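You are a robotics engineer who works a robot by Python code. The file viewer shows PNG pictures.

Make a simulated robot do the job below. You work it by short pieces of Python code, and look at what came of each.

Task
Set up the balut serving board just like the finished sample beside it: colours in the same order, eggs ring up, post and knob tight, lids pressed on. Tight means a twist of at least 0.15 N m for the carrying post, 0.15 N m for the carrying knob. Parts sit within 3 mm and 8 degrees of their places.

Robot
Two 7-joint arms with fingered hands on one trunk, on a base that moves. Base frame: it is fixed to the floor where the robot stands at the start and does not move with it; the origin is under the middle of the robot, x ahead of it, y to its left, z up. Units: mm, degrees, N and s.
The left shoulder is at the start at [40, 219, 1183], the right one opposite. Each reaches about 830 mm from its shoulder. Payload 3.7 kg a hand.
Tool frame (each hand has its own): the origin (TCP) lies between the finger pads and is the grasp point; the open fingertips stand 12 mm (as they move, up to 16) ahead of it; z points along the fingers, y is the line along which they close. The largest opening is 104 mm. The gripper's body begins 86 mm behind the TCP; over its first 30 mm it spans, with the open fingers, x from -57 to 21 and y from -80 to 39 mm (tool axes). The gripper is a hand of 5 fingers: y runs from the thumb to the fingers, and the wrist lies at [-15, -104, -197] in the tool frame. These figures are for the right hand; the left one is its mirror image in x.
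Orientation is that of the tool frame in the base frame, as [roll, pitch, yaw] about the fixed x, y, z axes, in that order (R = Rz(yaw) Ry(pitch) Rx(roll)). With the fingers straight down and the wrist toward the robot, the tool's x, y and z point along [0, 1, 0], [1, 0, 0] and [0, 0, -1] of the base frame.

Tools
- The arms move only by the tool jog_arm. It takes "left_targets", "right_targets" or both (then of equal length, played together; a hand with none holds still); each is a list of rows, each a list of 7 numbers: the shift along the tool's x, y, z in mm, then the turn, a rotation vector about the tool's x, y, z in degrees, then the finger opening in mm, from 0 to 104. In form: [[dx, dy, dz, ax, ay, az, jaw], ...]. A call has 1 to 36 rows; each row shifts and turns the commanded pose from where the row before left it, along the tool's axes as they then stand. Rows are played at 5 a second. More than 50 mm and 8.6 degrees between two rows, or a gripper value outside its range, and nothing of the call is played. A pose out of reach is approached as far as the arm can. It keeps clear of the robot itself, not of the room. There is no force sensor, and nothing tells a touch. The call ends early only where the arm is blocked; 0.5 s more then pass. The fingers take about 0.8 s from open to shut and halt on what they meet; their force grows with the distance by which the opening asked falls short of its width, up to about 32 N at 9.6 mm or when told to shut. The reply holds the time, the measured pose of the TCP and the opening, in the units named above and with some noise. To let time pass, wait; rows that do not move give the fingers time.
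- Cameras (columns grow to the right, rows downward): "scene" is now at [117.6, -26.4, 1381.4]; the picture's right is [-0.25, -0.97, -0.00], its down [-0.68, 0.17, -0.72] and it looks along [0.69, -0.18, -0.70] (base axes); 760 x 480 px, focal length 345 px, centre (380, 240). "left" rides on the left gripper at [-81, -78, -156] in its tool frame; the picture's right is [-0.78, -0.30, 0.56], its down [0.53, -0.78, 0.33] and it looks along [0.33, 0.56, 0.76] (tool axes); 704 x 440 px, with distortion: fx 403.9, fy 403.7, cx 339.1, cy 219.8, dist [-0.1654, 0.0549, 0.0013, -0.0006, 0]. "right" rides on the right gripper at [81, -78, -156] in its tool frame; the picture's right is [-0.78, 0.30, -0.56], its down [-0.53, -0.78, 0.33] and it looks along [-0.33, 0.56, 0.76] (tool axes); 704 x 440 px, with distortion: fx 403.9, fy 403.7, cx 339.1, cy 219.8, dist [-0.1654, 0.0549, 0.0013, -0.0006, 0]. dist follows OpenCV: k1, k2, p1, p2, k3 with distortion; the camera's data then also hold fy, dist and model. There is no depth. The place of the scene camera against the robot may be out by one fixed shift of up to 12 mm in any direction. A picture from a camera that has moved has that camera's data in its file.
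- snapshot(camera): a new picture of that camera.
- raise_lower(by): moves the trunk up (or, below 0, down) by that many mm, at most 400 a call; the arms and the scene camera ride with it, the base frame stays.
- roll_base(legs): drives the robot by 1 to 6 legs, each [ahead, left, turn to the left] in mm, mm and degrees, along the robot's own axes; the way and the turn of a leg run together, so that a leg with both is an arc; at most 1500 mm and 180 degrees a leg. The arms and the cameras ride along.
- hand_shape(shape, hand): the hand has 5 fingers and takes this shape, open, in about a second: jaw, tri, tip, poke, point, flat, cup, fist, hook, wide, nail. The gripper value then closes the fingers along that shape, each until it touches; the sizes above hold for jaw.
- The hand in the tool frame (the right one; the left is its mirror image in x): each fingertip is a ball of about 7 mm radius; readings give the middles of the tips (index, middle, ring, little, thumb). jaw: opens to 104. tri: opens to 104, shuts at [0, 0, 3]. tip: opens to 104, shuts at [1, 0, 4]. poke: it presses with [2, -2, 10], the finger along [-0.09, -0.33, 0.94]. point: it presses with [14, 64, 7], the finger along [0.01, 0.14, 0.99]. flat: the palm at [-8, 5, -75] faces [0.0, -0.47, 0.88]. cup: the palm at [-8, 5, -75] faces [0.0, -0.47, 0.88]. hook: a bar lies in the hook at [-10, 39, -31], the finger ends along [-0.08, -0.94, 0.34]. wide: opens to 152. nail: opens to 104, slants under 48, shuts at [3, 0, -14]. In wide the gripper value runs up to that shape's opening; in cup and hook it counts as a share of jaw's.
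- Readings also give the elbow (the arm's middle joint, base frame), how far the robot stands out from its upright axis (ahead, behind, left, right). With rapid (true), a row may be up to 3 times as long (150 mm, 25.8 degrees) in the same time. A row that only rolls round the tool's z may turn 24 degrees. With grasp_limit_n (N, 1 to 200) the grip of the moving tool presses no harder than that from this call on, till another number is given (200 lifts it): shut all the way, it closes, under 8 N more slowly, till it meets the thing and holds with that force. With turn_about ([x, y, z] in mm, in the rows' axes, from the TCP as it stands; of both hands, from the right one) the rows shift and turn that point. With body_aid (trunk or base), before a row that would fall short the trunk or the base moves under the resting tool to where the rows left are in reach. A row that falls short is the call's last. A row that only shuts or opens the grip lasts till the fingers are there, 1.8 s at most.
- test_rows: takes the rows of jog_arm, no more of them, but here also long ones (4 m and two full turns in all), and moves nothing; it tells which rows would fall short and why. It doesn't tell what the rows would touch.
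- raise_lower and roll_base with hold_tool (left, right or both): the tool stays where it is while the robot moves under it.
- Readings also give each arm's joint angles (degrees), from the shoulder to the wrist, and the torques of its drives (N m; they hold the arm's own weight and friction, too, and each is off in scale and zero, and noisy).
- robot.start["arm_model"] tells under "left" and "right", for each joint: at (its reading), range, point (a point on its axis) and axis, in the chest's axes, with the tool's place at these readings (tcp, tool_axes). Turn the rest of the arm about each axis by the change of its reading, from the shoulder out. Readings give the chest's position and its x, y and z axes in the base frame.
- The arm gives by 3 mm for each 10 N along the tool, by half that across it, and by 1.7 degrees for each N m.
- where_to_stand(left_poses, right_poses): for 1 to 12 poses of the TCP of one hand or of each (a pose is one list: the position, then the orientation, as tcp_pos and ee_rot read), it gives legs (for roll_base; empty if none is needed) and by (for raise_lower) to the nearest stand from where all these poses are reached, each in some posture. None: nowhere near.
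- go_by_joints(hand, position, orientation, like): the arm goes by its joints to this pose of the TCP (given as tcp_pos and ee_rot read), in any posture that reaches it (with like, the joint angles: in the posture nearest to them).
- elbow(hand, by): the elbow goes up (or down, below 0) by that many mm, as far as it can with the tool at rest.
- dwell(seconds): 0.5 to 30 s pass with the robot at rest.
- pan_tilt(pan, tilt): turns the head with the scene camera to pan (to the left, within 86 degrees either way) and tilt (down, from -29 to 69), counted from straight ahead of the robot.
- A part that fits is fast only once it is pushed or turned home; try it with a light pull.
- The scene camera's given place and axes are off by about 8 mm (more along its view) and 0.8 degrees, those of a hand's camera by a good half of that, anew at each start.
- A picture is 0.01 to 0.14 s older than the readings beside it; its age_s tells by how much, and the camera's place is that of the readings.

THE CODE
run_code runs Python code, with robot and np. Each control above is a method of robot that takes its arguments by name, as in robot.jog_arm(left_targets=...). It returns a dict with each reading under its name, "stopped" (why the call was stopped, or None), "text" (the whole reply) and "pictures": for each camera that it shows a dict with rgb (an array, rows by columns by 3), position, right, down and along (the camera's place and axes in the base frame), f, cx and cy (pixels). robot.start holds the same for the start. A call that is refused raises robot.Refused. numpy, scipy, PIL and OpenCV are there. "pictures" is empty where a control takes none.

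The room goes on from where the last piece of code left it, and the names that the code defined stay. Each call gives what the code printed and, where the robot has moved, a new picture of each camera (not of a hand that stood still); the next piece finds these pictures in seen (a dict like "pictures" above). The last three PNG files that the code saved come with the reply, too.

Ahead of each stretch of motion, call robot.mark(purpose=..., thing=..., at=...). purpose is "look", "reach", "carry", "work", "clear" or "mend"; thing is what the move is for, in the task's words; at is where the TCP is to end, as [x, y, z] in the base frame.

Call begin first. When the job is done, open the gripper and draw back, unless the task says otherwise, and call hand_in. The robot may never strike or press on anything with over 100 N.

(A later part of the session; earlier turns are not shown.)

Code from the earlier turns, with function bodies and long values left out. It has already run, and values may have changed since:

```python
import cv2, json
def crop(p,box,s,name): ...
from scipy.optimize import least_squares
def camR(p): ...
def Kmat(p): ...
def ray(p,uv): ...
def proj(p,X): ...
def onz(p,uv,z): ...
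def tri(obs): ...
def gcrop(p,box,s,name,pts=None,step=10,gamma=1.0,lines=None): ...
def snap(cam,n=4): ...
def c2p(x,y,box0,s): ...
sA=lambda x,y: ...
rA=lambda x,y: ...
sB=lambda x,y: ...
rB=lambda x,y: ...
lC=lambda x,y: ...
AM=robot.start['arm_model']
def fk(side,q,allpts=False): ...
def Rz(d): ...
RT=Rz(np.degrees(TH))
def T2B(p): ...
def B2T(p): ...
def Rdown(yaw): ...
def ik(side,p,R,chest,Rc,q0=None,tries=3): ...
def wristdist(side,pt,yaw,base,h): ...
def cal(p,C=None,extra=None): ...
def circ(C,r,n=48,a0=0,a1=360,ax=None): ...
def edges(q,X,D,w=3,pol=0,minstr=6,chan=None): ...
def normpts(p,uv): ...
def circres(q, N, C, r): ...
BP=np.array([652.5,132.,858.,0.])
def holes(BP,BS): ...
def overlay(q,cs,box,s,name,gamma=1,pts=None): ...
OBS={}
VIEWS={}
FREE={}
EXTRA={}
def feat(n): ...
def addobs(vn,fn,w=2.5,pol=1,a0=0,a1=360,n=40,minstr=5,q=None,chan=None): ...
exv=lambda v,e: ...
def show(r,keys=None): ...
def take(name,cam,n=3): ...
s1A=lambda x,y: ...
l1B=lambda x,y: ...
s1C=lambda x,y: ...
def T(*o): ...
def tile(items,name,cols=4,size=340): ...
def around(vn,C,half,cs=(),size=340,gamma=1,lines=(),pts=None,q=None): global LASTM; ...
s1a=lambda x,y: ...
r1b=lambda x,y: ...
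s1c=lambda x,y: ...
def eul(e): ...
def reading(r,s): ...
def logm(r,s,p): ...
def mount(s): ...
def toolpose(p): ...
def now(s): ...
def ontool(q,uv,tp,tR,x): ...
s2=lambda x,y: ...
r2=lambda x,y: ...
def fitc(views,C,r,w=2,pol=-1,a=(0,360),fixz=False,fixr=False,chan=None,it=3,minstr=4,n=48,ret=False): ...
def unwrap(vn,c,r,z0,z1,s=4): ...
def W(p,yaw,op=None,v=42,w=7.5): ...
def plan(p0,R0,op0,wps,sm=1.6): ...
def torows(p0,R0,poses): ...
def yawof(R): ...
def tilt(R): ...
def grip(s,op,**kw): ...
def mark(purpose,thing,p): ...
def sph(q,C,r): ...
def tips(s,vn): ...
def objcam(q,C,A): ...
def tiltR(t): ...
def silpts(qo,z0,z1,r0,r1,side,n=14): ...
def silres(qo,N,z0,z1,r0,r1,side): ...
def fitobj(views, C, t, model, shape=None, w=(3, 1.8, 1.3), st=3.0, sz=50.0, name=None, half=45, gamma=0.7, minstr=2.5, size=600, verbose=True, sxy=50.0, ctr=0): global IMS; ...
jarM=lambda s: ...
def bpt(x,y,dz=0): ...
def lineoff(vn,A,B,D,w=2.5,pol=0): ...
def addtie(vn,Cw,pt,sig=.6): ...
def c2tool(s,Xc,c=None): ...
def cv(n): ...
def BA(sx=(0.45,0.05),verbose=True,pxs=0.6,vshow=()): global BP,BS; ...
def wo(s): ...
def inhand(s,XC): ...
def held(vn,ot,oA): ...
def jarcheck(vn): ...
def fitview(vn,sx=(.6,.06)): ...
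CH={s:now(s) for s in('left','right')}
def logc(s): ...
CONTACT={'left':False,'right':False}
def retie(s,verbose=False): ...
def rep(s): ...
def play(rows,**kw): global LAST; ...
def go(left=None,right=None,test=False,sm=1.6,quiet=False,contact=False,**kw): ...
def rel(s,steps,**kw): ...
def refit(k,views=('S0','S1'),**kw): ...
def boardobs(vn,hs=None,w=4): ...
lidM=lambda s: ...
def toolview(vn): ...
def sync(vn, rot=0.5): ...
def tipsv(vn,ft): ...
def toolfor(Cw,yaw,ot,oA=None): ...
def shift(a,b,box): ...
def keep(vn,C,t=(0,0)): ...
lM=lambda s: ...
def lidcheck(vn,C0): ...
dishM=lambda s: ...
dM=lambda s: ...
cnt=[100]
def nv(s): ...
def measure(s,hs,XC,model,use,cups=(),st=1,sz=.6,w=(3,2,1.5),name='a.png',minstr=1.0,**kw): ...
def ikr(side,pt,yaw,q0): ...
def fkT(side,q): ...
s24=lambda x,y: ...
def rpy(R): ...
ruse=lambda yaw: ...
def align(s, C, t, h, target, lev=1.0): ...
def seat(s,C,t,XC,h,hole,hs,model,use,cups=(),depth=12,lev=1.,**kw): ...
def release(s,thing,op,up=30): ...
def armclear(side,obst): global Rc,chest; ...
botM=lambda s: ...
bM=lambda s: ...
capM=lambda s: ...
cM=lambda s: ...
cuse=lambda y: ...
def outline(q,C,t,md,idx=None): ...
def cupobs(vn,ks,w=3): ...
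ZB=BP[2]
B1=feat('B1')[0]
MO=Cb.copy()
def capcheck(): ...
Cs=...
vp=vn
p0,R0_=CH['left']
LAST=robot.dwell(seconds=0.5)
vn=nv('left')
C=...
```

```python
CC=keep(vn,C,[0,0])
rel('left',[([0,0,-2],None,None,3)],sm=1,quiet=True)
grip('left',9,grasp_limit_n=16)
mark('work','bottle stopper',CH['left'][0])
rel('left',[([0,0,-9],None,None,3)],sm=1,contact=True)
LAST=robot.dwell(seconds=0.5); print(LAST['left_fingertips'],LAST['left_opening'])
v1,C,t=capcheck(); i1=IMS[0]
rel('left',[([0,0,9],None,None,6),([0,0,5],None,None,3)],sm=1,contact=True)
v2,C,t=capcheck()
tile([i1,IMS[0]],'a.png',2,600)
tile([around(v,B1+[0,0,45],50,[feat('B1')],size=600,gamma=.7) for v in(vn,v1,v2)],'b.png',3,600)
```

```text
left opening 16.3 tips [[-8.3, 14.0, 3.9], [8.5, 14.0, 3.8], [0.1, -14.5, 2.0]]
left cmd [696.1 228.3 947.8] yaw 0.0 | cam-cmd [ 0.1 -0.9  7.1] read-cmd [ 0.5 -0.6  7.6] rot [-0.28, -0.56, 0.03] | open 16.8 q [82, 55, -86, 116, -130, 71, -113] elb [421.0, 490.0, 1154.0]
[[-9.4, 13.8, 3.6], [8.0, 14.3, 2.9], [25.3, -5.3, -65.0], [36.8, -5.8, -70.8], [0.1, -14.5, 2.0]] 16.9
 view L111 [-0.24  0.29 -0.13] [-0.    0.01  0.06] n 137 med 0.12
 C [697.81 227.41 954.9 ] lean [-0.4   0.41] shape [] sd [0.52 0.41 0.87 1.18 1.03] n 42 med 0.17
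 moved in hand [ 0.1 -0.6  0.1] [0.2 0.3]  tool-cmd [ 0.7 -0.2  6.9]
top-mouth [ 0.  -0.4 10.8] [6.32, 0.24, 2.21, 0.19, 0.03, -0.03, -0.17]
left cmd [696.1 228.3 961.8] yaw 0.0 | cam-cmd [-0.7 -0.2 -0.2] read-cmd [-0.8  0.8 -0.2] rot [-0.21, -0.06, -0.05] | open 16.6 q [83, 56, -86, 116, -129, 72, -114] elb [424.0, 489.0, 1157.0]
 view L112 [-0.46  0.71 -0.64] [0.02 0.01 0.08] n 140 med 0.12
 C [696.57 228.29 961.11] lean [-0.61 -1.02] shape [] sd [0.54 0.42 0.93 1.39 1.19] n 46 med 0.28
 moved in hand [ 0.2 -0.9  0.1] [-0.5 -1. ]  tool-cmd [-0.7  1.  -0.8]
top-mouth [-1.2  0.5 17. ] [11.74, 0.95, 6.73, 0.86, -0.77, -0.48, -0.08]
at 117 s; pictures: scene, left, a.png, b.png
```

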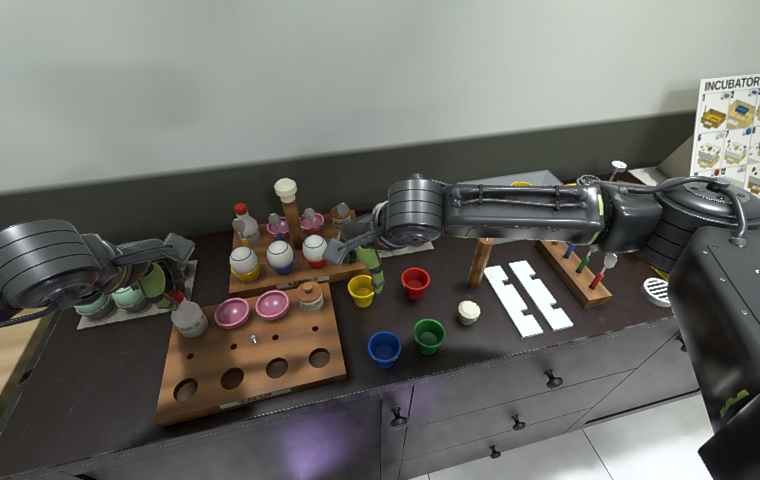

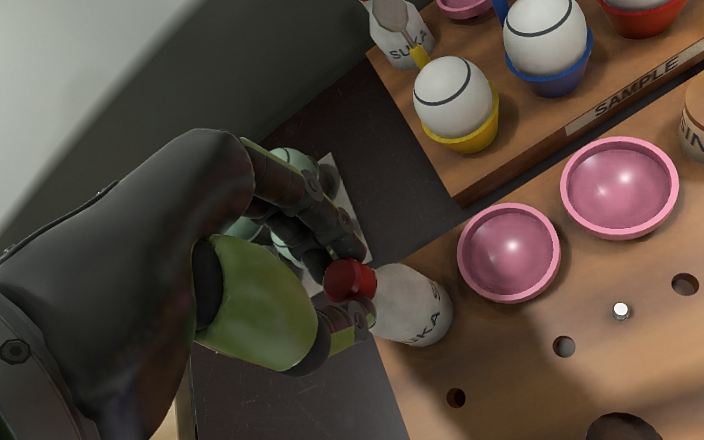

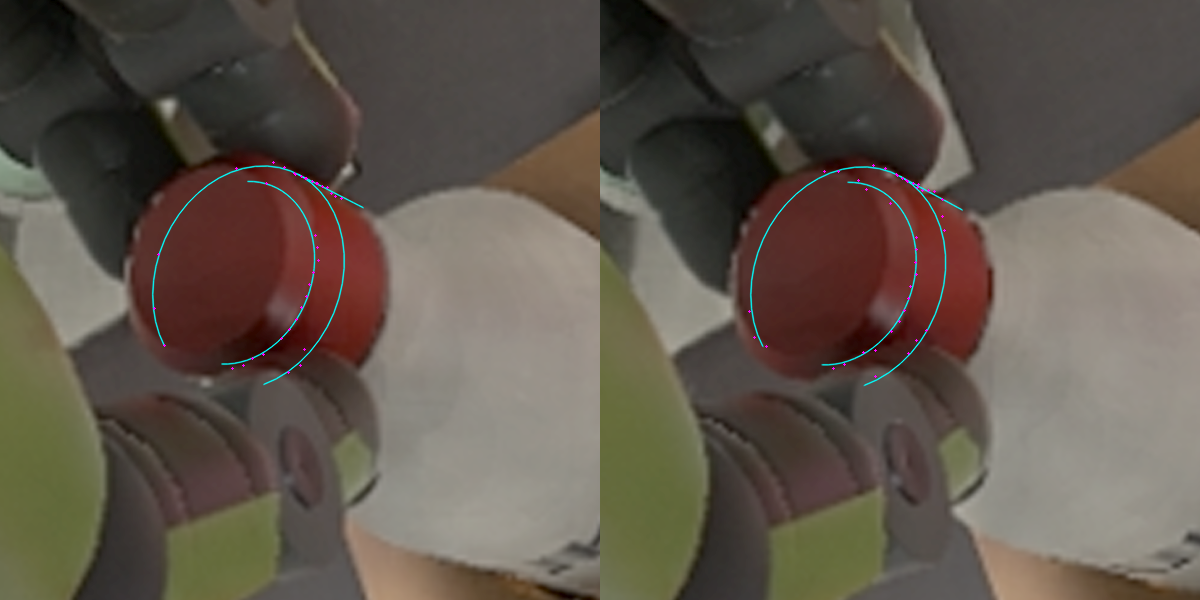

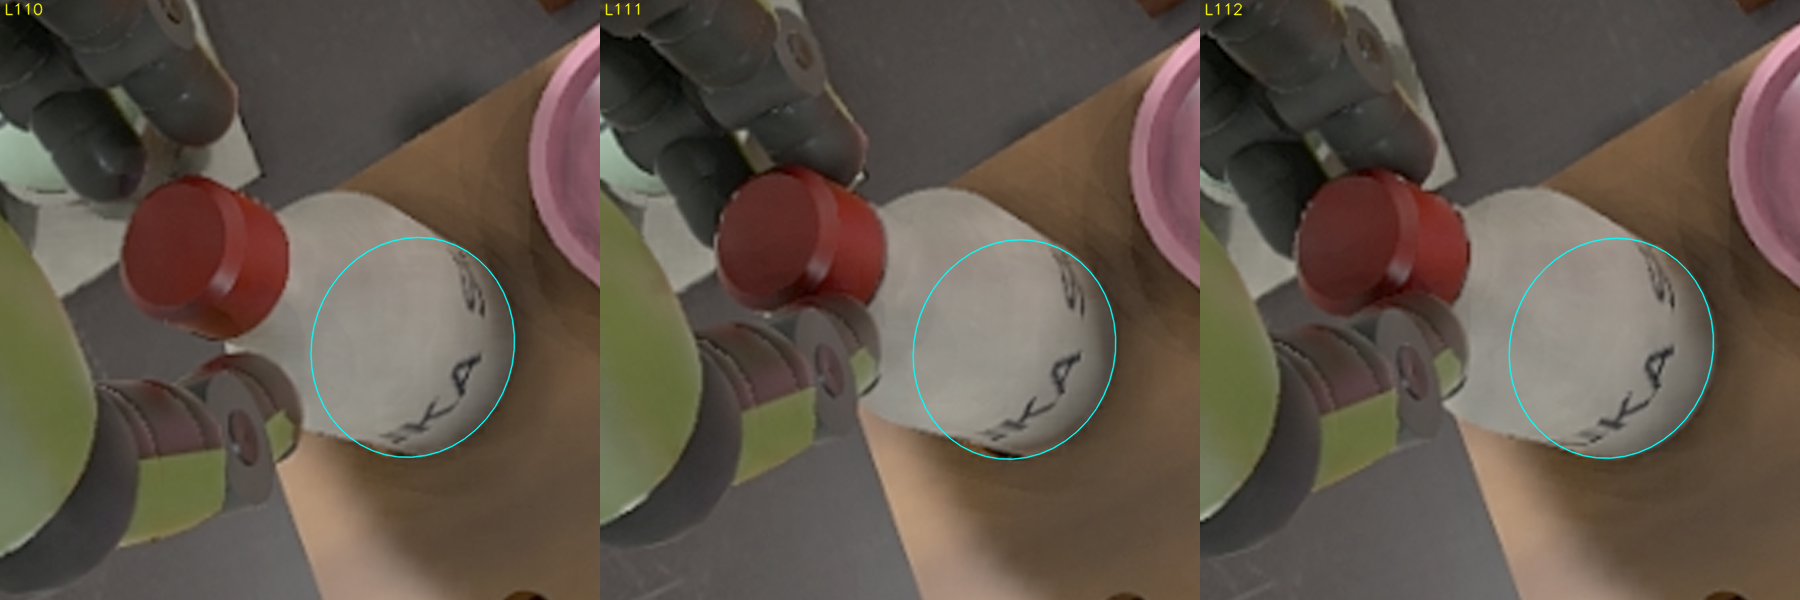

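```python
rel('left',[([.4,-.6,-8],None,None,4)],sm=1,contact=True)
p0,R0_=CH['left']
for pos,y in(([640,380,960],-75),([640,380,960],-50),([600,360,960],-50),([600,360,960],-35),([590,350,980],-60)):
    go(left=[W(p0+[0,0,30],R0_,34),W(pos,y,34)],test=True)
    R=RT.T@Rdown(y); t_,Rm=mount('left'); q=dict(VIEWS['L28']); q['position']=np.array(pos)+R@t_; q['right'],q['down'],q['along']=(R@Rm).T
    print(pos,y,q['position'],proj(q,[feat(h)[0] for h in('h1','h2','h4','F1','F4')]+[BP[:3]+[0,0,120]]).round().tolist())
```

```text
left cmd [696.5 227.7 953.8] yaw 0.0 | cam-cmd [-2.1 -1.7  2.2] read-cmd [-1.2  0.4  2.1] rot [-0.15, -0.16, 0.06] | open 17.1 q [82, 55, -86, 116, -130, 72, -113] elb [426.0, 490.0, 1157.0]
13 rows left hand would fall short: row 7, 8, 9, 10, 11, 12, 13 (row 7: joint 7 at its end (1 is at the shoulder); short by 8.0 mm and 4.0 degrees; another posture of the arm reaches the last pose; with body_aid the robot looks for a place from which the rows are in reach)
left fingertips at the last pose, as now bent (base frame): [[692.0, 238.0, 955.0], [708.0, 240.0, 956.0], [723.0, 260.0, 1024.0], [735.0, 261.0, 1030.0], [696.0, 267.0, 957.0]]
[640, 380, 960] -75 [ 541.6  433.6 1115.6] [[383.0, 132.0], [372.0, 75.0], [357.0, -9.0], [445.0, 104.0], [401.0, -36.0], [285.0, -49.0]]
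10 rows left hand would fall short: row 7, 8, 9, 10 (row 7: joint 7 at its end (1 is at the shoulder); short by 16.0 mm and 5.0 degrees; another posture of the arm reaches the last pose; with body_aid the robot looks for a place from which the rows are in reach)
left fingertips at the last pose, as now bent (base frame): [[699.0, 237.0, 955.0], [713.0, 246.0, 956.0], [718.0, 270.0, 1024.0], [728.0, 276.0, 1030.0], [691.0, 265.0, 957.0]]
[640, 380, 960] -50 [ 528.2  387.  1115.6] [[461.0, 112.0], [476.0, 41.0], [498.0, -72.0], [538.0, 109.0], [563.0, -92.0], [421.0, -130.0]]
10 rows left hand would fall short: row 7, 8, 9, 10 (row 7: joint 7 at its end (1 is at the shoulder); short by 9.0 mm and 3.0 degrees; another posture of the arm reaches the last pose; with body_aid the robot looks for a place from which the rows are in reach)
left fingertips at the last pose, as now bent (base frame): [[656.0, 224.0, 955.0], [670.0, 233.0, 956.0], [675.0, 258.0, 1024.0], [685.0, 264.0, 1030.0], [648.0, 253.0, 957.0]]
[600, 360, 960] -50 [ 488.2  367.  1115.6] [[407.0, 137.0], [425.0, 67.0], [453.0, -45.0], [475.0, 136.0], [511.0, -61.0], [359.0, -85.0]]
8 rows left hand would fall short: row 7, 8 (row 7: joint 7 at its end (1 is at the shoulder); short by 17.0 mm and 3.0 degrees; another posture of the arm reaches the last pose; with body_aid the robot looks for a place from which the rows are in reach)
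left fingertips at the last pose, as now bent (base frame): [[660.0, 225.0, 955.0], [672.0, 237.0, 956.0], [670.0, 262.0, 1024.0], [678.0, 271.0, 1030.0], [645.0, 251.0, 957.0]]
[600, 360, 960] -35 [ 490.2  337.8 1115.6] [[452.0, 129.0], [489.0, 55.0], [551.0, -72.0], [522.0, 146.0], [626.0, -82.0], [449.0, -126.0]]
11 rows left hand would fall short: row 7, 8, 9, 10, 11 (row 7: joint 7 at its end (1 is at the shoulder); short by 6.0 mm and 2.0 degrees; another posture of the arm reaches the last pose; with body_aid the robot looks for a place from which the rows are in reach)
left fingertips at the last pose, as now bent (base frame): [[641.0, 217.0, 975.0], [657.0, 223.0, 976.0], [666.0, 246.0, 1044.0], [677.0, 250.0, 1050.0], [638.0, 246.0, 977.0]]
[590, 350, 980] -60 [ 481.1  376.3 1135.6] [[380.0, 172.0], [387.0, 106.0], [398.0, 2.0], [441.0, 162.0], [447.0, -16.0], [312.0, -19.0]]
at 118 s; pictures: scene, left
```

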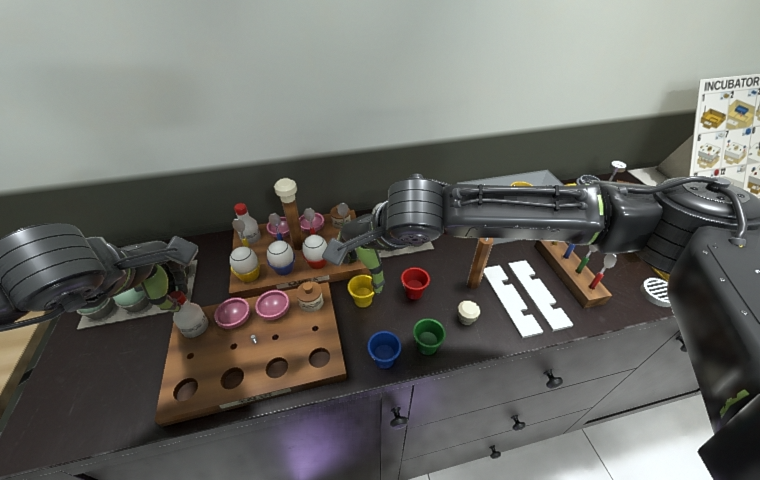

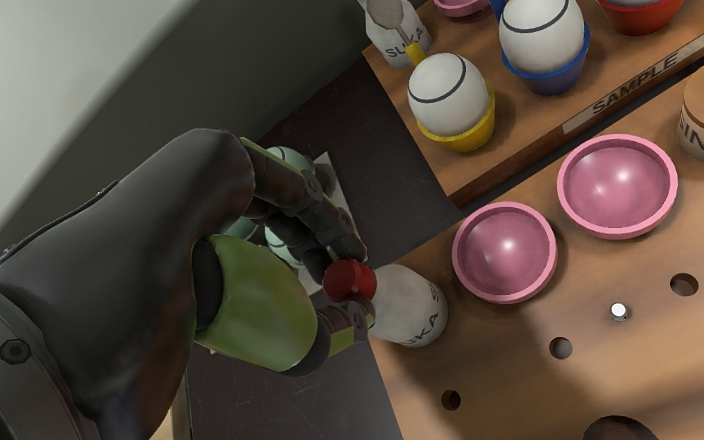

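```python
chest=np.array(LAST['chest position']);Rc=np.array(LAST['chest axes']).T
t_,Rm=mount('left'); lo,hi=np.array(AM['left']['range']).T; q0=np.array(LAST['left_joint angles'])
def camat(p,R):
    q=dict(VIEWS['L28']); q['position']=p+R@t_; q['right'],q['down'],q['along']=(R@Rm).T; return q
tg=np.array([640,120,925.])
def f(q):
    p,R,pts=fkT('left',q); c=camat(p,R); uv=proj(c,tg)[0]
    return np.r_[(uv-[490,190])/15,(c['position']-[600,440,1050])/20,(q-q0)/40,max(0,350-p[1])/5,max(0,950-p[2])/5,max(0,p[0]-720)/5]
s=least_squares(f,q0,bounds=(lo+14,hi-14)); p,R,pts=fkT('left',s.x); c=camat(p,R)
print(s.x,'tcp',p,'z',R[:,2].round(2).tolist(),'cam',c['position'],'elbow',pts[3],'wrist',pts[5])
print(proj(c,[feat(h)[0] for h in('h1','h2','h4','F1','F4')]+[BP[:3]+[0,0,120],BP[:3]+[0,0,160]]).round().tolist())
PARK=(p,R)
go(left=[W(p0+[0,0,30],R0_,34),W(p0+[-10,50,40],R0_,34),W(p,R,34)],test=True)
```

```text
[  60.1   84.6  -85.4   88.7  -25.1   64.2 -158. ] tcp [563.3 346.5 952.1] z [-0.29, -0.95, -0.08] cam [ 610.8  484.8 1076. ] elbow [ 274.1  555.3 1158.9] wrist [ 539.2  553.7 1033. ]
[[390.0, 162.0], [433.0, 174.0], [490.0, 192.0], [378.0, 228.0], [482.0, 237.0], [577.0, 196.0], [630.0, 203.0]]
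16 rows every row is in reach
left fingertips at the last pose, as now bent (base frame): [[630.0, 224.0, 946.0], [619.0, 232.0, 935.0], [628.0, 303.0, 943.0], [624.0, 313.0, 935.0], [608.0, 236.0, 962.0]]
at 118 s; pictures: scene
```

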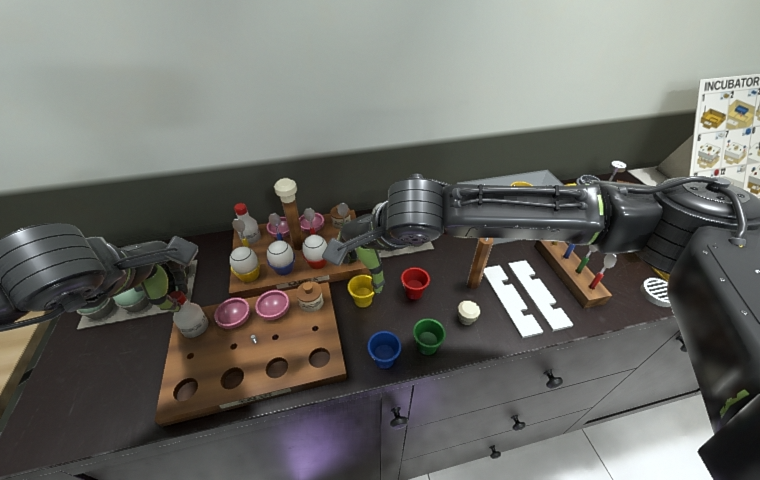

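```python
release('left','bottle stopper',34,28)
p0,R0_=CH['left']; mark('clear','bottle stopper',PARK[0])
go(left=[W(p0+[-15,55,12],R0_,34),W(PARK[0]+[0,10,10],PARK[1],34)],sm=2)
take('L30','left',5); take('S30','scene',5); take('R14','right',4)
```

```text
left cmd [563.3 356.5 962.1] yaw -12.0 | cam-cmd [-0.9 -0.5  0.5] read-cmd [-1.7 -1.8 -1.2] rot [-0.33, 0.03, 0.11] | open 35.4 q [59, 86, -83, 88, -25, 66, -158] elb [270.0, 555.0, 1165.0]
at 123 s; pictures: scene, left
```

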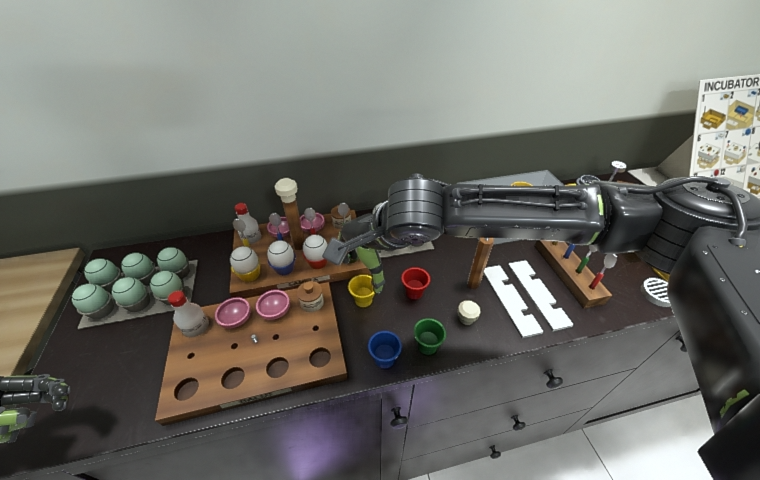

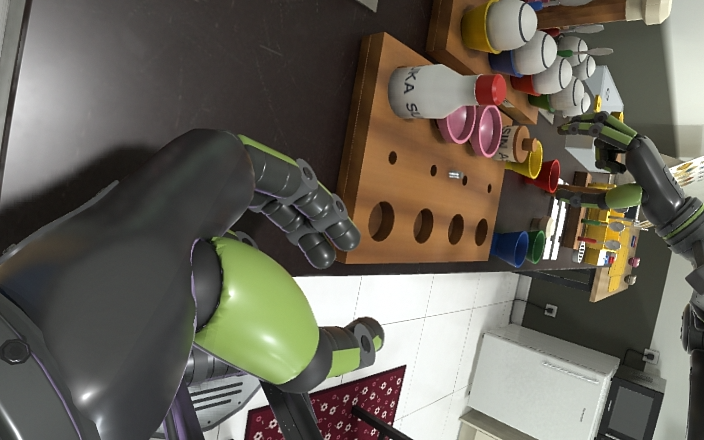

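```python
boardobs('L30',['h1','h2','h3','F1','F2','F3','F4'],4); cupobs('L30',['d1','d2'],2); boardobs('R14',['h3','h4']); cupobs('R14',['d1','d2','cY']); fitview('R14',(1,.06)); boardobs('S30',['h1','h2','h3','h4','F1','F2','F3','F4'],3); cupobs('S30',['d1','d2','cB','cG','cR'])
BA(sx=(1,.06),vshow=['L30','R14','S30']); ZB=BP[2];ZT=ZB-24
cupM=lambda s:[('c',0,s[0],0),('c',0,s[1],0),('c',-s[2],s[3],0),('c',-s[4],s[5],0),('s',-s[6],-1,s[7],s[0]-.3,1,0),('s',-s[6],-1,s[7],s[0]-.3,-1,0),('s',-s[4],-s[6],s[5],s[5],1,0),('s',-s[4],-s[6],s[5],s[5],-1,0)]
cY=FREE['cY'][:3]
C,t,KS=fitobj([(cv('R14'),[(0,0,360),(1,0,360),(2,-100,40),(3,90,210),(4,),(5,)]),(cv('L8'),[(0,0,360),(1,0,360),(2,0,360)]),(cv('L17'),[(0,0,360),(1,0,360),(2,-70,90),(3,130,240)]),(cv('S9'),[(0,0,360),(3,100,240),(4,),(5,),(6,),(7,)]),(cv('R0'),[(0,0,360),(1,0,360),(3,130,270),(4,),(5,),(6,),(7,)]),(cv('L0'),[(0,0,360),(1,0,360),(2,-90,60),(3,100,230)])],cY,[0,0],cupM,[26.3,23.2,27,15,42,16.3,29,17.5],st=.01,name='a.png',half=42,minstr=1.5,size=500,ctr=-18,w=(3,2,1.3))
print(C[2]-ZT); sync('R14')
```

```text
view L30 [ 0.25  1.65 -3.12] [ 0.1  -0.02 -0.04] n 87 med 0.15
 view L30 [ 0.48  1.78 -2.84] [ 0.12 -0.04 -0.09] n 220 med 0.14
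 view R14 [0.81 0.22 0.07] [-0.   -0.01  0.  ] n 36 med 0.09
 view R14 [0.81 0.24 0.03] [-0.   -0.01  0.  ] n 36 med 0.09
 view R14 [0.78 0.22 0.21] [-0.01 -0.01  0.03] n 116 med 0.08
 view S30 [-0.18  0.08  0.12] [ 0.   -0.01  0.  ] n 240 med 0.16
 view S30 [-0.18  0.08  0.13] [ 0.   -0.01  0.  ] n 240 med 0.16
scene [-8.78 -3.95 -7.07  0.11  0.49  0.35] [1.25 1.4  1.34 0.05 0.06 0.04] woff [0. 0. 0.]
left [-0.94  5.84  2.11  0.14 -0.08  0.07] [0.36 0.38 0.36 0.04 0.04 0.05] woff [ 0.51  0.79 -0.04]
right [-1.97 -2.63 -1.65  0.24 -0.22  0.01] [1.21 1.04 1.47 0.06 0.06 0.05] woff [0.59 0.47 0.13]
BP [640.73 129.7  874.88  -0.12] [1.15 1.14 1.4  0.05]
BS [65.95 53.93 55.96 17.1  21.58 17.11  5.66 21.57]
L30 283 med px 0.13 [ 0.44  1.29 -1.87] [ 0.1  -0.05 -0.07]
R14 116 med px 0.09 [0.72 0.22 0.15] [-0.01 -0.01  0.02]
S30 440 med px 0.18 [ 0.19  0.15 -0.2 ] [ 0.01  0.02 -0.  ]
 C [695.18 -64.02 892.8 ] lean [-0. -0.] shape [26.28 23.15 24.12 15.51 42.42 16.63 27.79 14.64] sd [0.04 0.02 0.09 0.01 0.01 0.02 0.02 0.15 0.04 0.38 0.13 4.61 1.96] n 862 med 0.14
41.915823276602964
 sync [-0.27 -1.    0.44] [-0.16  0.05  0.35]
at 123 s; pictures: a.png
```

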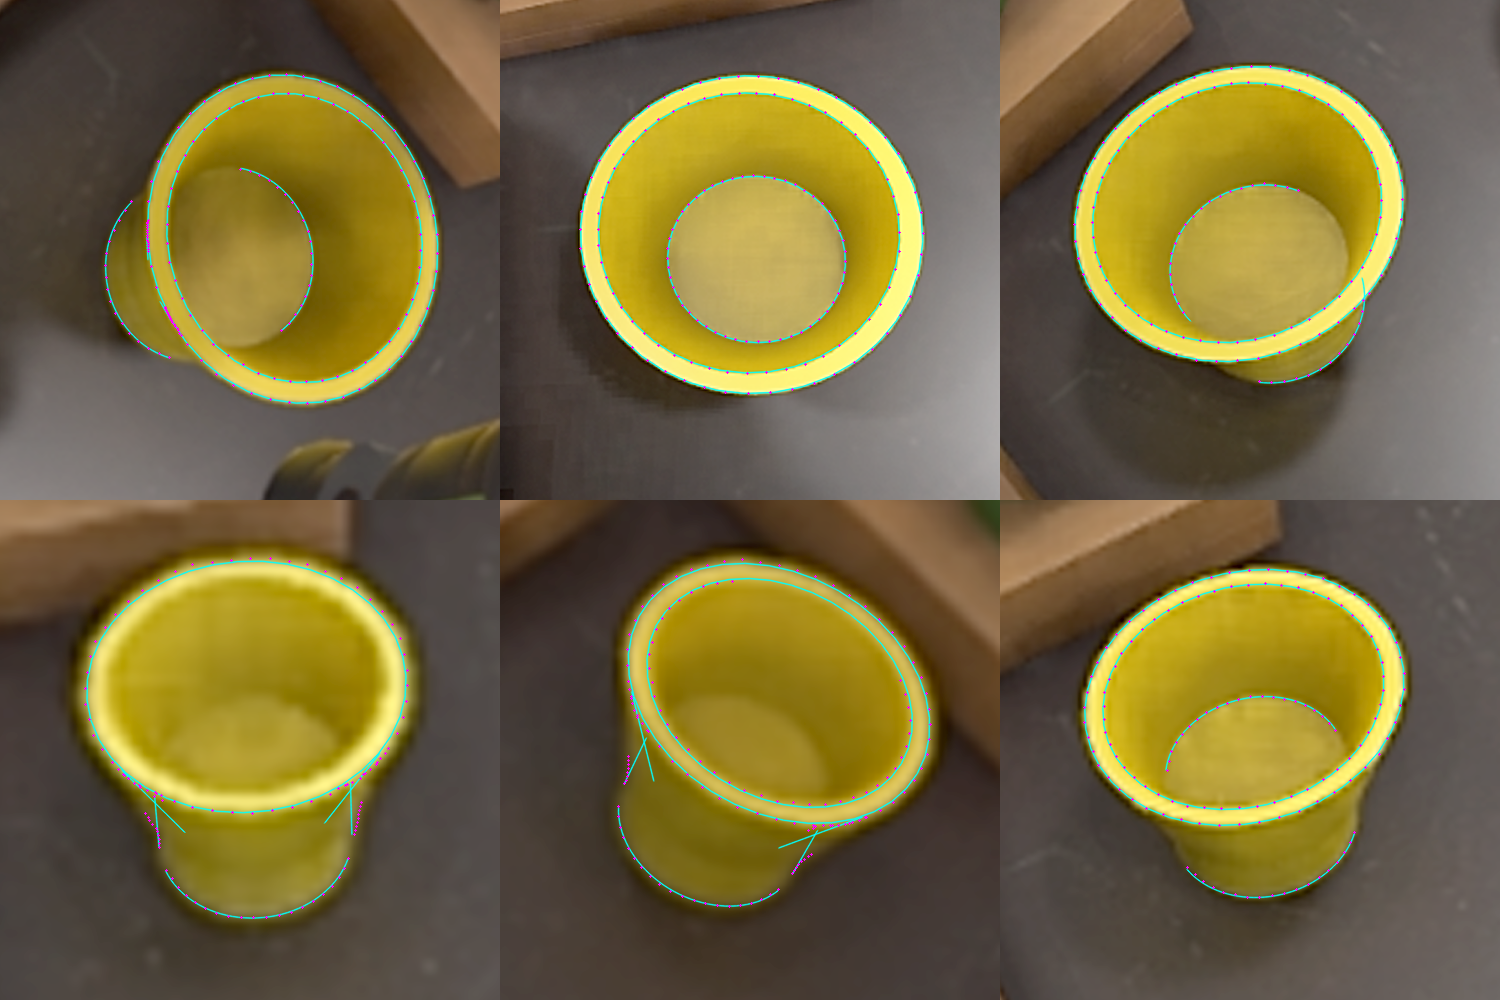

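```python
KS=[26.28,23.15,24.1,15.5,42.2,16.6,28,17.5]; kM=lambda s:cupM(KS)
kuse=lambda y:[(0,y-70,y+150),(1,y-70,y+170),(2,y-110,y+30),(3,y+75,y+160)]
def gripcup(name,C,yaw):
    s='right'; p0,R0_=CH[s]; R=RT.T@Rdown(yaw); g=C+[0,0,-3.3]-R@np.array([0,-.5,0])+[0,0,-.5]
    mark('reach',name,g)
    go(right=[W(g+[0,0,14],R,68,v=20),W(g,R,68,v=9)],sm=1.2)
    grip(s,36,grasp_limit_n=10)
    vn=nv(s); take(vn,s); EXTRA[vn]=np.r_[RT@(CH[s][0]+[0,0,.5]-toolview(vn)[0]),0,0,0]; tp,tR=toolview(vn)
    C,t,_=fitobj([(cv(vn),kuse(yaw))],tp+[0,0,3.3]+tR@[0,-1,0],[0,0],kM,st=3,sz=1.5,half=45,minstr=1.5,ctr=-15,w=(5,3,2,1.3),name='a.png'); print('in tool',tR.T@(C-tp))
    return keep(vn,C,t)
KC=gripcup('yellow cup',C,20)
```

```text
right cmd [695.7 -63.8 889. ] yaw 20.0 | cam-cmd [ 1.2  2.5 -1. ] read-cmd [-0.2  1.3 -0.3] rot [-0.2, 0.19, -0.09] | open 69.6 q [76, 38, -91, 108, 46, -63, 60] elb [484.0, -376.0, 1120.0]
right opening 40.6 tips [[9.2, 26.2, 3.4], [-8.0, 27.2, 4.0], [0.4, -29.1, 2.3]]
 C [693.72 -63.2  895.81] lean [-2.52 -0.13] shape [] sd [0.26 0.14 0.37 0.23 0.31] n 86 med 0.26
in tool [ 1.3 -1.6 -6.3]
at 126 s; pictures: scene, right, a.png
```

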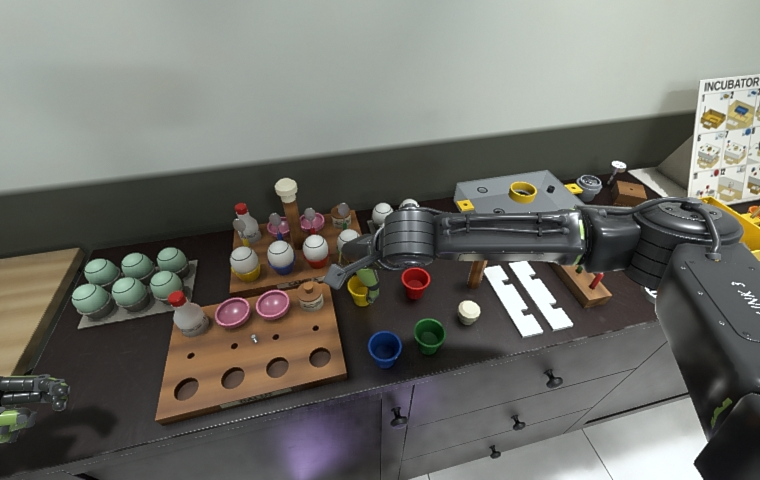

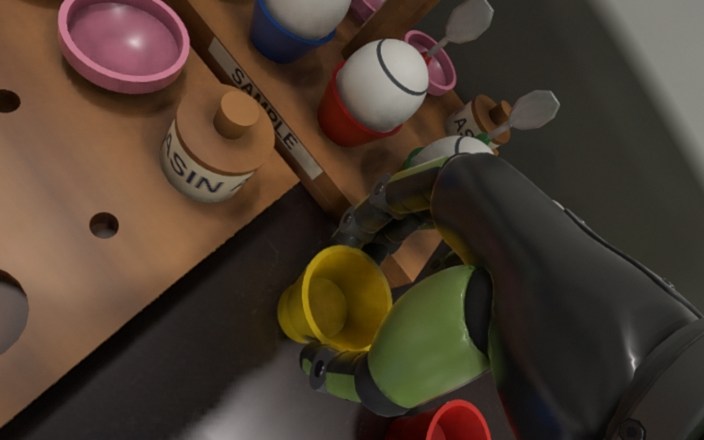

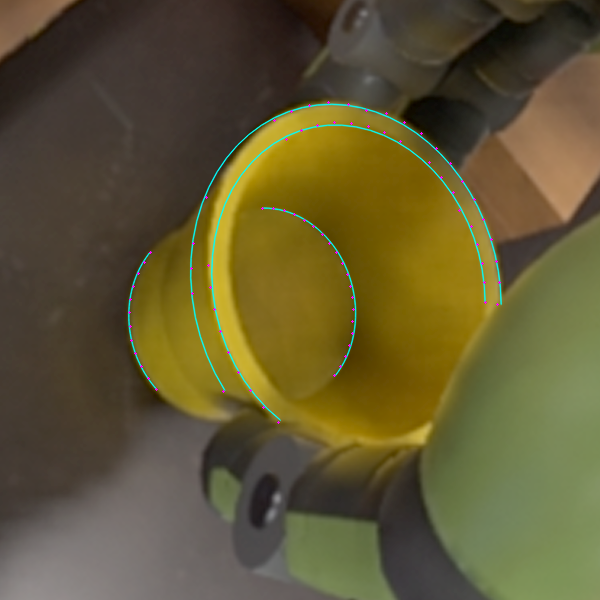

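```python
cupM=lambda s:[('c',0,s[0],-1),('c',0,s[1],1),('c',-s[2],s[3],0),('c',-s[4],s[5],0)]
def score(q,C,t,md,use,minstr=1.5):
    qo=objcam(q,C,tiltR(t)); tot=0;good=0
    for u in use:
        m=md[u[0]]
        X,D=circ([0,0,m[1]],m[2],max(int(abs(u[2]-u[1])/7),6),u[1],u[2]) if m[0]=='c' else silpts(qo,*m[1:6])
        uv,idx=edges(qo,X,D,1.3,m[-1],minstr); tot+=len(X)
        if len(uv): good+=np.sum(np.exp(-np.sum((uv-proj(qo,X)[idx])**2,1)/.3))
    return good/tot
def multifit(views,C0,model,starts,piv=7,**kw):
    best=None
    for dC,t in starts:
        try: C,t2,_=fitobj(views,np.array(C0)+dC+(tiltR(t)@[0,0,piv]-[0,0,piv]),t,model,verbose=False,size=60,**{k:v for k,v in kw.items() if k not in('name','size')})
        except Exception as e: continue
        sc=np.mean([score(q,C,t2,model(0),use) for q,use in views])
        if best is None or sc>best[0]: best=(sc,C,t2)
    kw=dict(kw); kw['w']=(1.5,1.2)
    C,t,_=fitobj(views,best[1],best[2],model,**kw); print(' score %.2f'%np.mean([score(q,C,t,model(0),use) for q,use in views])); return C,t
ST=[([0,0,0],t) for t in([0,0],[5,0],[-5,0],[0,5],[0,-5],[4,-8],[-4,-8])]+[([-2,0,0],[0,0]),([0,0,2],[0,0])]
vn='R%d'%cnt[0]; tp,tR=toolview(vn)
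C,t=multifit([(cv(vn),kuse(20))],tp+[0,0,3.3]+tR@[0,-1,0],kM,ST,st=8,sz=3,half=45,minstr=1.5,ctr=-15,w=(5,3,2,1.3),name='a.png'); print('in tool',tR.T@(C-tp))
KC=keep(vn,C,t)
```

```text
C [696.68 -64.31 894.11] lean [ 1.02 -1.17] shape [] sd [0.23 0.09 0.35 0.17 0.19] n 95 med 0.09
 score 0.83
in tool [-0.8  0.8 -4.6]
at 126 s; pictures: a.png
```

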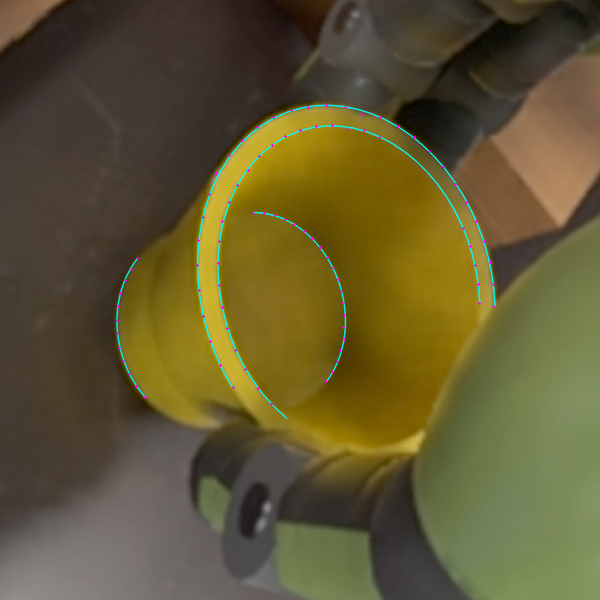

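```python
def boardq(vn,hs,cups=(),sx=(1,.08)):
    import io,contextlib
    s=VIEWS[vn]['cam']
    if s in CH and vn not in EXTRA and not CONTACT[s]: EXTRA[vn]=np.r_[RT@(CH[s][0]-toolview(vn)[0])*.6,0,0,0]
    with contextlib.redirect_stdout(io.StringIO()):
        if cups: cupobs(vn,cups,4)
        boardobs(vn,hs)
        if cups: cupobs(vn,cups,2)
    fitview(vn,sx)
def carrycup(name,KC,hole,yaw,via,hs,cups):
    s='right'; ot,oA=inhand(s,KC); H=feat(hole)[0]; pp,RR=toolfor(H+[0,0,42.2+4.5],yaw,ot,oA); p0,R0_=CH[s]
    mark('carry',name,pp-[0,0,16])
    go(right=[W(p0+[0,0,22],R0_,v=18)]+via(p0,pp,R0_,RR)+[W(pp,RR,v=12)],sm=2)
    vn=nv(s); take(vn,s,4); boardq(vn,hs,cups); sync(vn)
    C0,t0=held(vn,*inhand(s,KC))
    C,t=multifit([(cv(vn),kuse(yaw))],C0,kM,[([0,0,0],t0),([0,0,0],t0+[2,0]),([0,0,0],t0+[0,2]),([0,0,0],t0-[2,2])],piv=0,st=4,sz=1.5,half=45,minstr=1.5,ctr=-15,w=(3,2,1.3))
    foot=C-tiltR(t)@[0,0,42.2]; print('moved in hand',C-C0,t-t0,'foot-hole',np.round(foot-H,2)); i1=IMS[0]
    vl=nv('left'); take(vl,'left',3); boardq(vl,[h for h in('h1','h2','h3','F1','F2','F3','F4') if h not in FULL and h!=hole],['d1','d2'])
    tile([i1,around(vn,H,35,[feat(hole),(foot,16.6)],size=600,gamma=.7),around(vl,H+[0,0,20],45,[feat(hole),(foot,16.6),(C,26.3)],size=600,gamma=.7)],'a.png',3,600)
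    return vn,C,t
FULL=set()
vn,C,t=carrycup('yellow cup',KC,'F1',30,lambda p0,pp,R0_,RR:[W(p0+[-15,0,58],R0_,v=32),W([612,-10,952],22),W(pp+[0,-30,22],RR)],['h1','h2','F2'],['d1'])
```

```text
right cmd [586.  228.9 916.9] yaw 30.0 | cam-cmd [-0.6  0.4 -1. ] read-cmd [-0.2  0.9 -0.8] rot [-0.11, 0.25, -0.28] | open 39.7 q [78, -10, -93, 90, 42, -79, 74] elb [533.0, -125.0, 1124.0]
 view R114 [ 0.37 -0.15  0.94] [-0.02 -0.03  0.01] n 23 med 0.13
 sync [0.45 0.68 0.16] [-0.12  0.22 -0.28]
 C [586.73 229.03 921.69] lean [ 0.26 -0.42] shape [] sd [0.27 0.08 0.4  0.17 0.24] n 77 med 0.10
 score 0.66
moved in hand [-0.7 -0.4 -0. ] [ 0.  -0.5] foot-hole [-0.5  0.6  4.6]
 view L115 [ 0.07  1.74 -1.41] [ 0.09 -0.01 -0.01] n 177 med 0.16
at 129 s; pictures: scene, right, a.png
```

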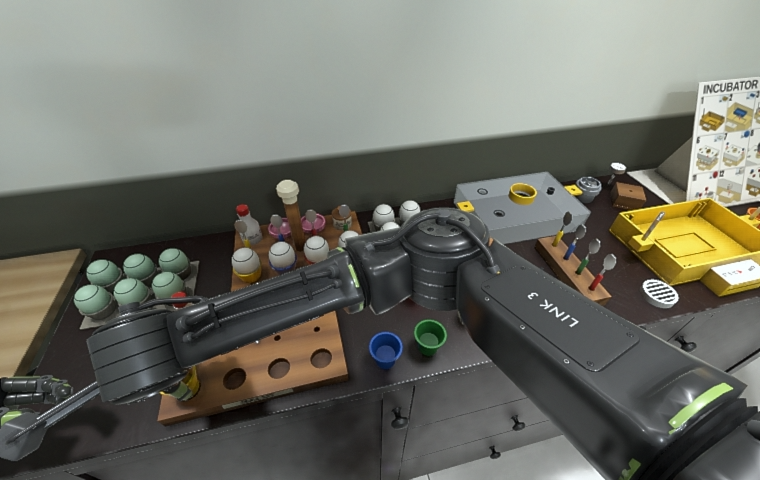

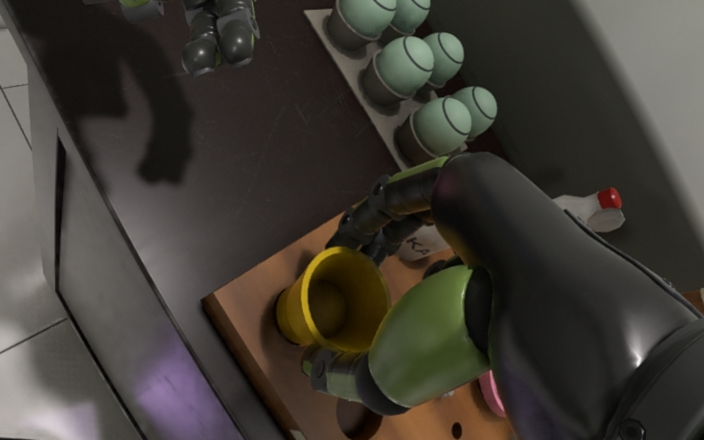

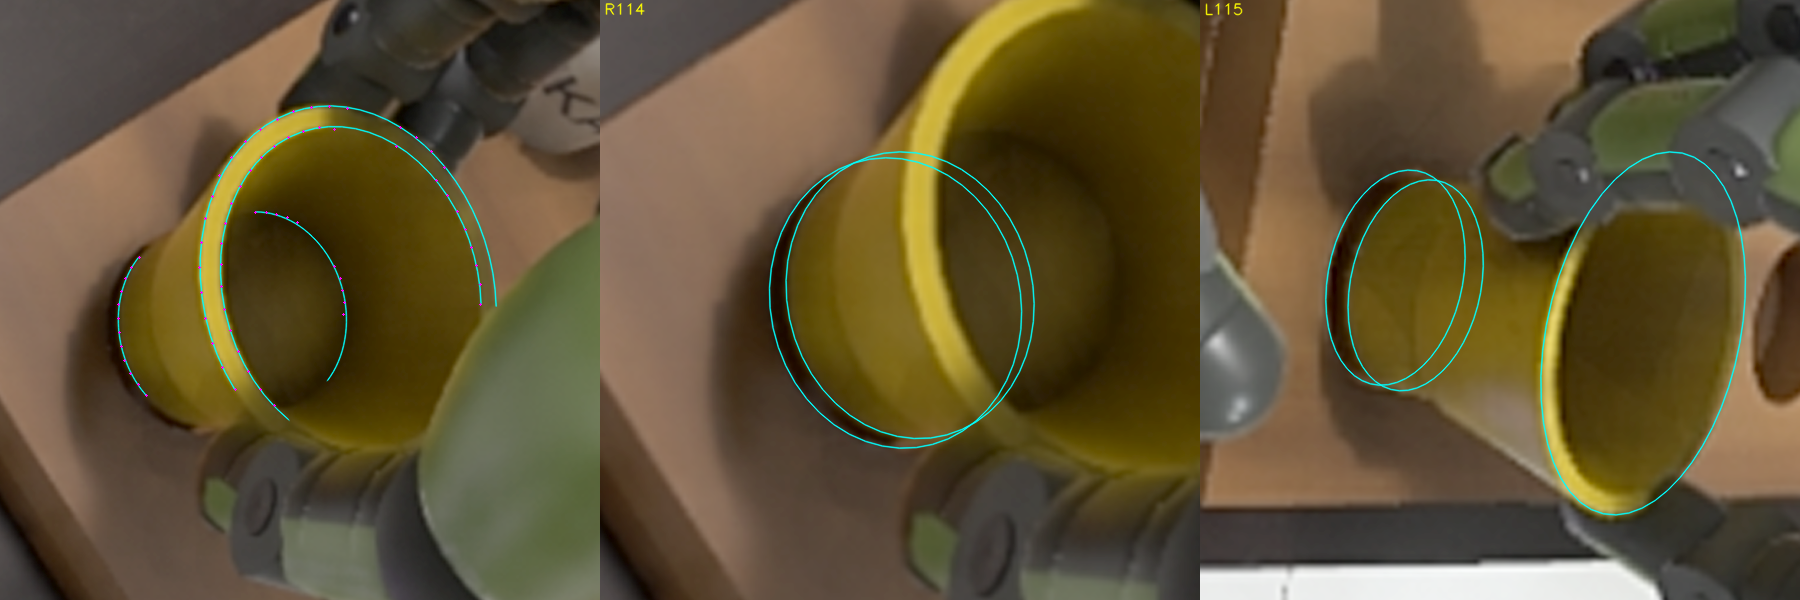

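```python
LOBS={}
def bedge(n):
    U=Rz(BP[3])@[1.,0,0];V=Rz(BP[3])@[0,1.,0]
    return {'front':(bpt(-90.1,-132),bpt(-90.1,132),-U),'back':(bpt(90.1,-132),bpt(90.1,132),U),'left':(bpt(-87,135),bpt(87,135),V),'right':(bpt(-87,-135),bpt(87,-135),-V)}[n]
def lineres(q,N,A,B):
    o=q['position']; n=np.cross(A-o,B-o); n/=np.linalg.norm(n); nc=camR(q).T@n; return (N@nc)*q['f']/np.hypot(nc[0],nc[1])
def handmask(q,uv):
    if q['cam']=='scene': return np.ones(len(uv),bool)
    poly=np.array([(330,255),(335,215),(385,165),(450,148),(495,148),(565,205),(704,305),(704,440),(500,440),(480,385),(400,425),(330,420),(285,400),(290,360),(340,335),(380,310),(400,285),(440,270),(400,262)],np.float32)
    if q['cam']=='left':
        poly=np.array([(365,255),(358,215),(305,150),(240,125),(195,125),(115,180),(0,265),(0,440),(170,440),(200,365),(280,400),(350,400),(400,390),(390,320),(330,318),(310,295),(280,265),(320,270)],np.float32)
    return np.array([cv2.pointPolygonTest(poly,(float(a),float(b)),False)<0 for a,b in uv],bool)
def addedge(vn,n,w=3,fr=(0,1)):
    q=cv(vn); A,B,D=bedge(n); X=np.linspace(A+(B-A)*fr[0],A+(B-A)*fr[1],50); X=X[(X-q['position'])@q['along']>50]
    uv,_=edges(q,X,np.tile(D,(len(X),1)),w,-1,4)
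    if len(uv): uv=uv[handmask(q,uv)]
    if len(uv)>4: LOBS[(vn,n)]=normpts(q,uv)
    else: LOBS.pop((vn,n),None)
def fitview(vn,sx=(.6,.06)):
    keys=[k for k in OBS if k[0]==vn]; lk=[k for k in LOBS if k[0]==vn]; sxv=np.array([sx[0]]*3+[sx[1]]*3); H={k:feat(k[1]) for k in keys}
    if not keys+lk: return
    def f(x):
        EXTRA[vn]=x; q=cv(vn); e=np.concatenate([circres(q,OBS[k],*H[k]) for k in keys]+[lineres(q,LOBS[k],*bedge(k[1])[:2])*.7 for k in lk])/.6
        return np.r_[np.sign(e)*np.sqrt(0.25*np.log1p(e*e/0.25)),x/sxv]
    s=least_squares(f,EXTRA.get(vn,np.zeros(6))); EXTRA[vn]=s.x
    with np.printoptions(precision=2): print(' view',vn,RT.T@s.x[:3],s.x[3:],'n',len(s.fun)-6,'med %.2f'%(np.median(abs(s.fun[:-6]))*.6))
def boardq(vn,hs,cups=(),sx=(1,.08),eds=(),near=None):
    import io,contextlib
    s=VIEWS[vn]['cam']
    if s in CH and vn not in EXTRA and not CONTACT[s]: EXTRA[vn]=np.r_[RT@(CH[s][0]-toolview(vn)[0])*.6,0,0,0]
    for w in(4,2.2,1.6):
        if cups: cupobs(vn,cups,w)
        for h in hs: addobs(vn,h,w if h[0]!='h' else min(w,3),1,n=40 if h[0]!='h' else 20)
        for e in eds: addedge(vn,e,w)
        if near and w<3:
            q=cv(vn); d=q['position'][:2]-feat(near)[0][:2]; a=np.degrees(np.arctan2(d[1],d[0])); addobs(vn,near,w,1,a0=a-50,a1=a+50,n=20)
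        if w>2:
            with contextlib.redirect_stdout(io.StringIO()): fitview(vn,sx)
    fitview(vn,sx)
p_old=toolview(vn)[0]
boardq(vn,['h2','F2'],['d1'],eds=['front','left'],near='F1'); sync(vn,0)
vl='L%d'%cnt[0]; boardq(vl,['h1','h2','h3','F2','F3','F4'],['d1','d2'],eds=['left'],near='F1')
luse=[(0,30,260),(1,30,260),(3,40,150)]
C,t,_=fitobj([(cv(vn),kuse(30)),(cv(vl),luse)],C,t,kM,st=4,sz=3,half=45,minstr=1.5,ctr=-15,w=(2,1.5,1.3),name='a.png')
H=feat('F1')[0]; print('foot-hole',np.round(C-tiltR(t)@[0,0,42.2]-H,2))
```

```text
view R114 [ 0.18 -0.26  0.95] [-0.02 -0.03  0.01] n 78 med 0.12
 sync [-0.18 -0.12  0.02] [-0.07  0.11 -0.14]
 view L115 [ 0.13  1.71 -1.5 ] [ 0.09  0.   -0.02] n 216 med 0.10
 C [586.74 228.88 921.36] lean [ 0.13 -0.6 ] shape [] sd [0.08 0.07 0.11 0.16 0.2 ] n 135 med 0.12
foot-hole [-0.4  0.6  4.3]
at 129 s; pictures: a.png
```

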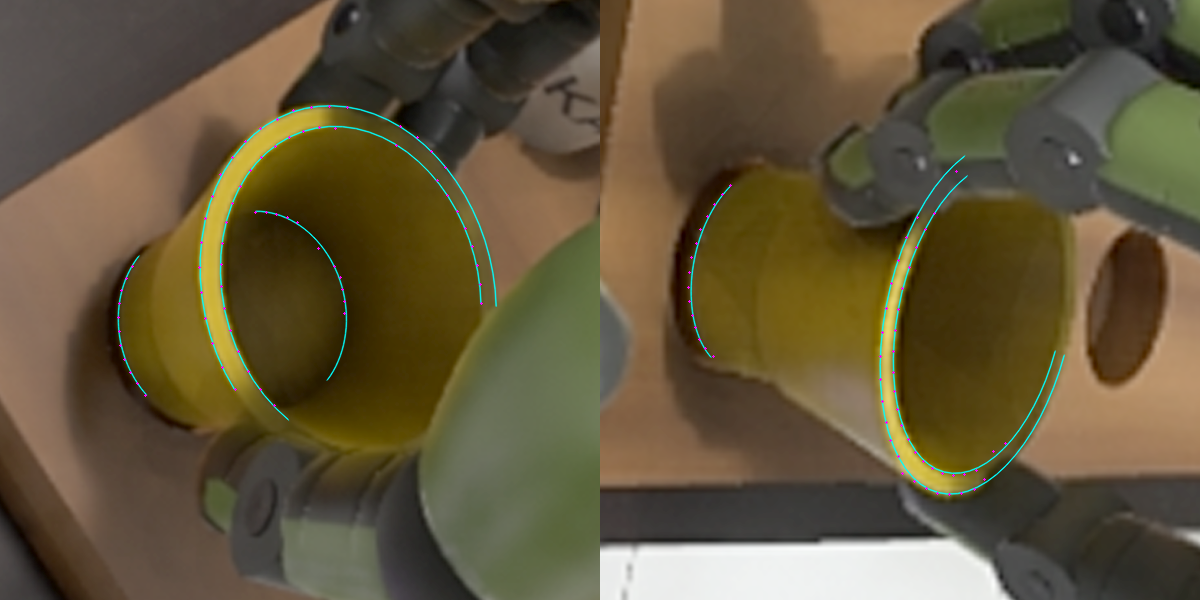

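```python
def seatcup(vn,C,t,hole,yaw,hs,cups,eds):
    s='right'; H=feat(hole)[0]; KC=keep(vn,C,t); p,R=align(s,C,t,42.2,H,.8)
    go(right=[W(p+[0,0,1.8],R,v=3.5,w=2),W(p-[0,0,3],R,v=4),W(p-[0,0,13.2],R,v=6)],sm=1,contact=True)
    vn=nv(s); take(vn,s); boardq(vn,hs,cups,eds=eds)
    C0,t0=held(vn,*inhand(s,KC))
    C,t,_=fitobj([(cv(vn),kuse(yaw)[:3])],C0,t0,kM,st=2,sz=1.5,half=45,minstr=1.5,ctr=-15,w=(3,2,1.3),name='a.png')
    f=C-tiltR(t)@[0,0,42.2]-H; print('moved in hand',C-C0,'foot-hole',np.round(f,2),'tool-cmd',toolview(vn)[0]-CH[s][0]); return f
f=seatcup(vn,C,t,'F1',30,['h2','F2'],['d1'],['front','left'])
```

```text
right cmd [586.6 229.2 899.6] yaw 29.9 | cam-cmd [-0.1  1.3  1.7] read-cmd [ 0.2 -0.8 -0.4] rot [0.3, -0.17, -0.07] | open 40.3 q [75, -10, -93, 90, 39, -79, 73] elb [528.0, -125.0, 1102.0]
 view R116 [ 0.11 -1.1  -1.07] [-0.    0.01 -0.03] n 51 med 0.09
 C [587.4  229.86 905.48] lean [1.06 0.67] shape [] sd [0.49 0.11 0.66 0.28 0.33] n 67 med 0.09
moved in hand [-0.2  0.7  0.9] foot-hole [ -0.4   0.6 -11.6] tool-cmd [0.6 0.6 0.7]
at 131 s; pictures: scene, right, a.png
```

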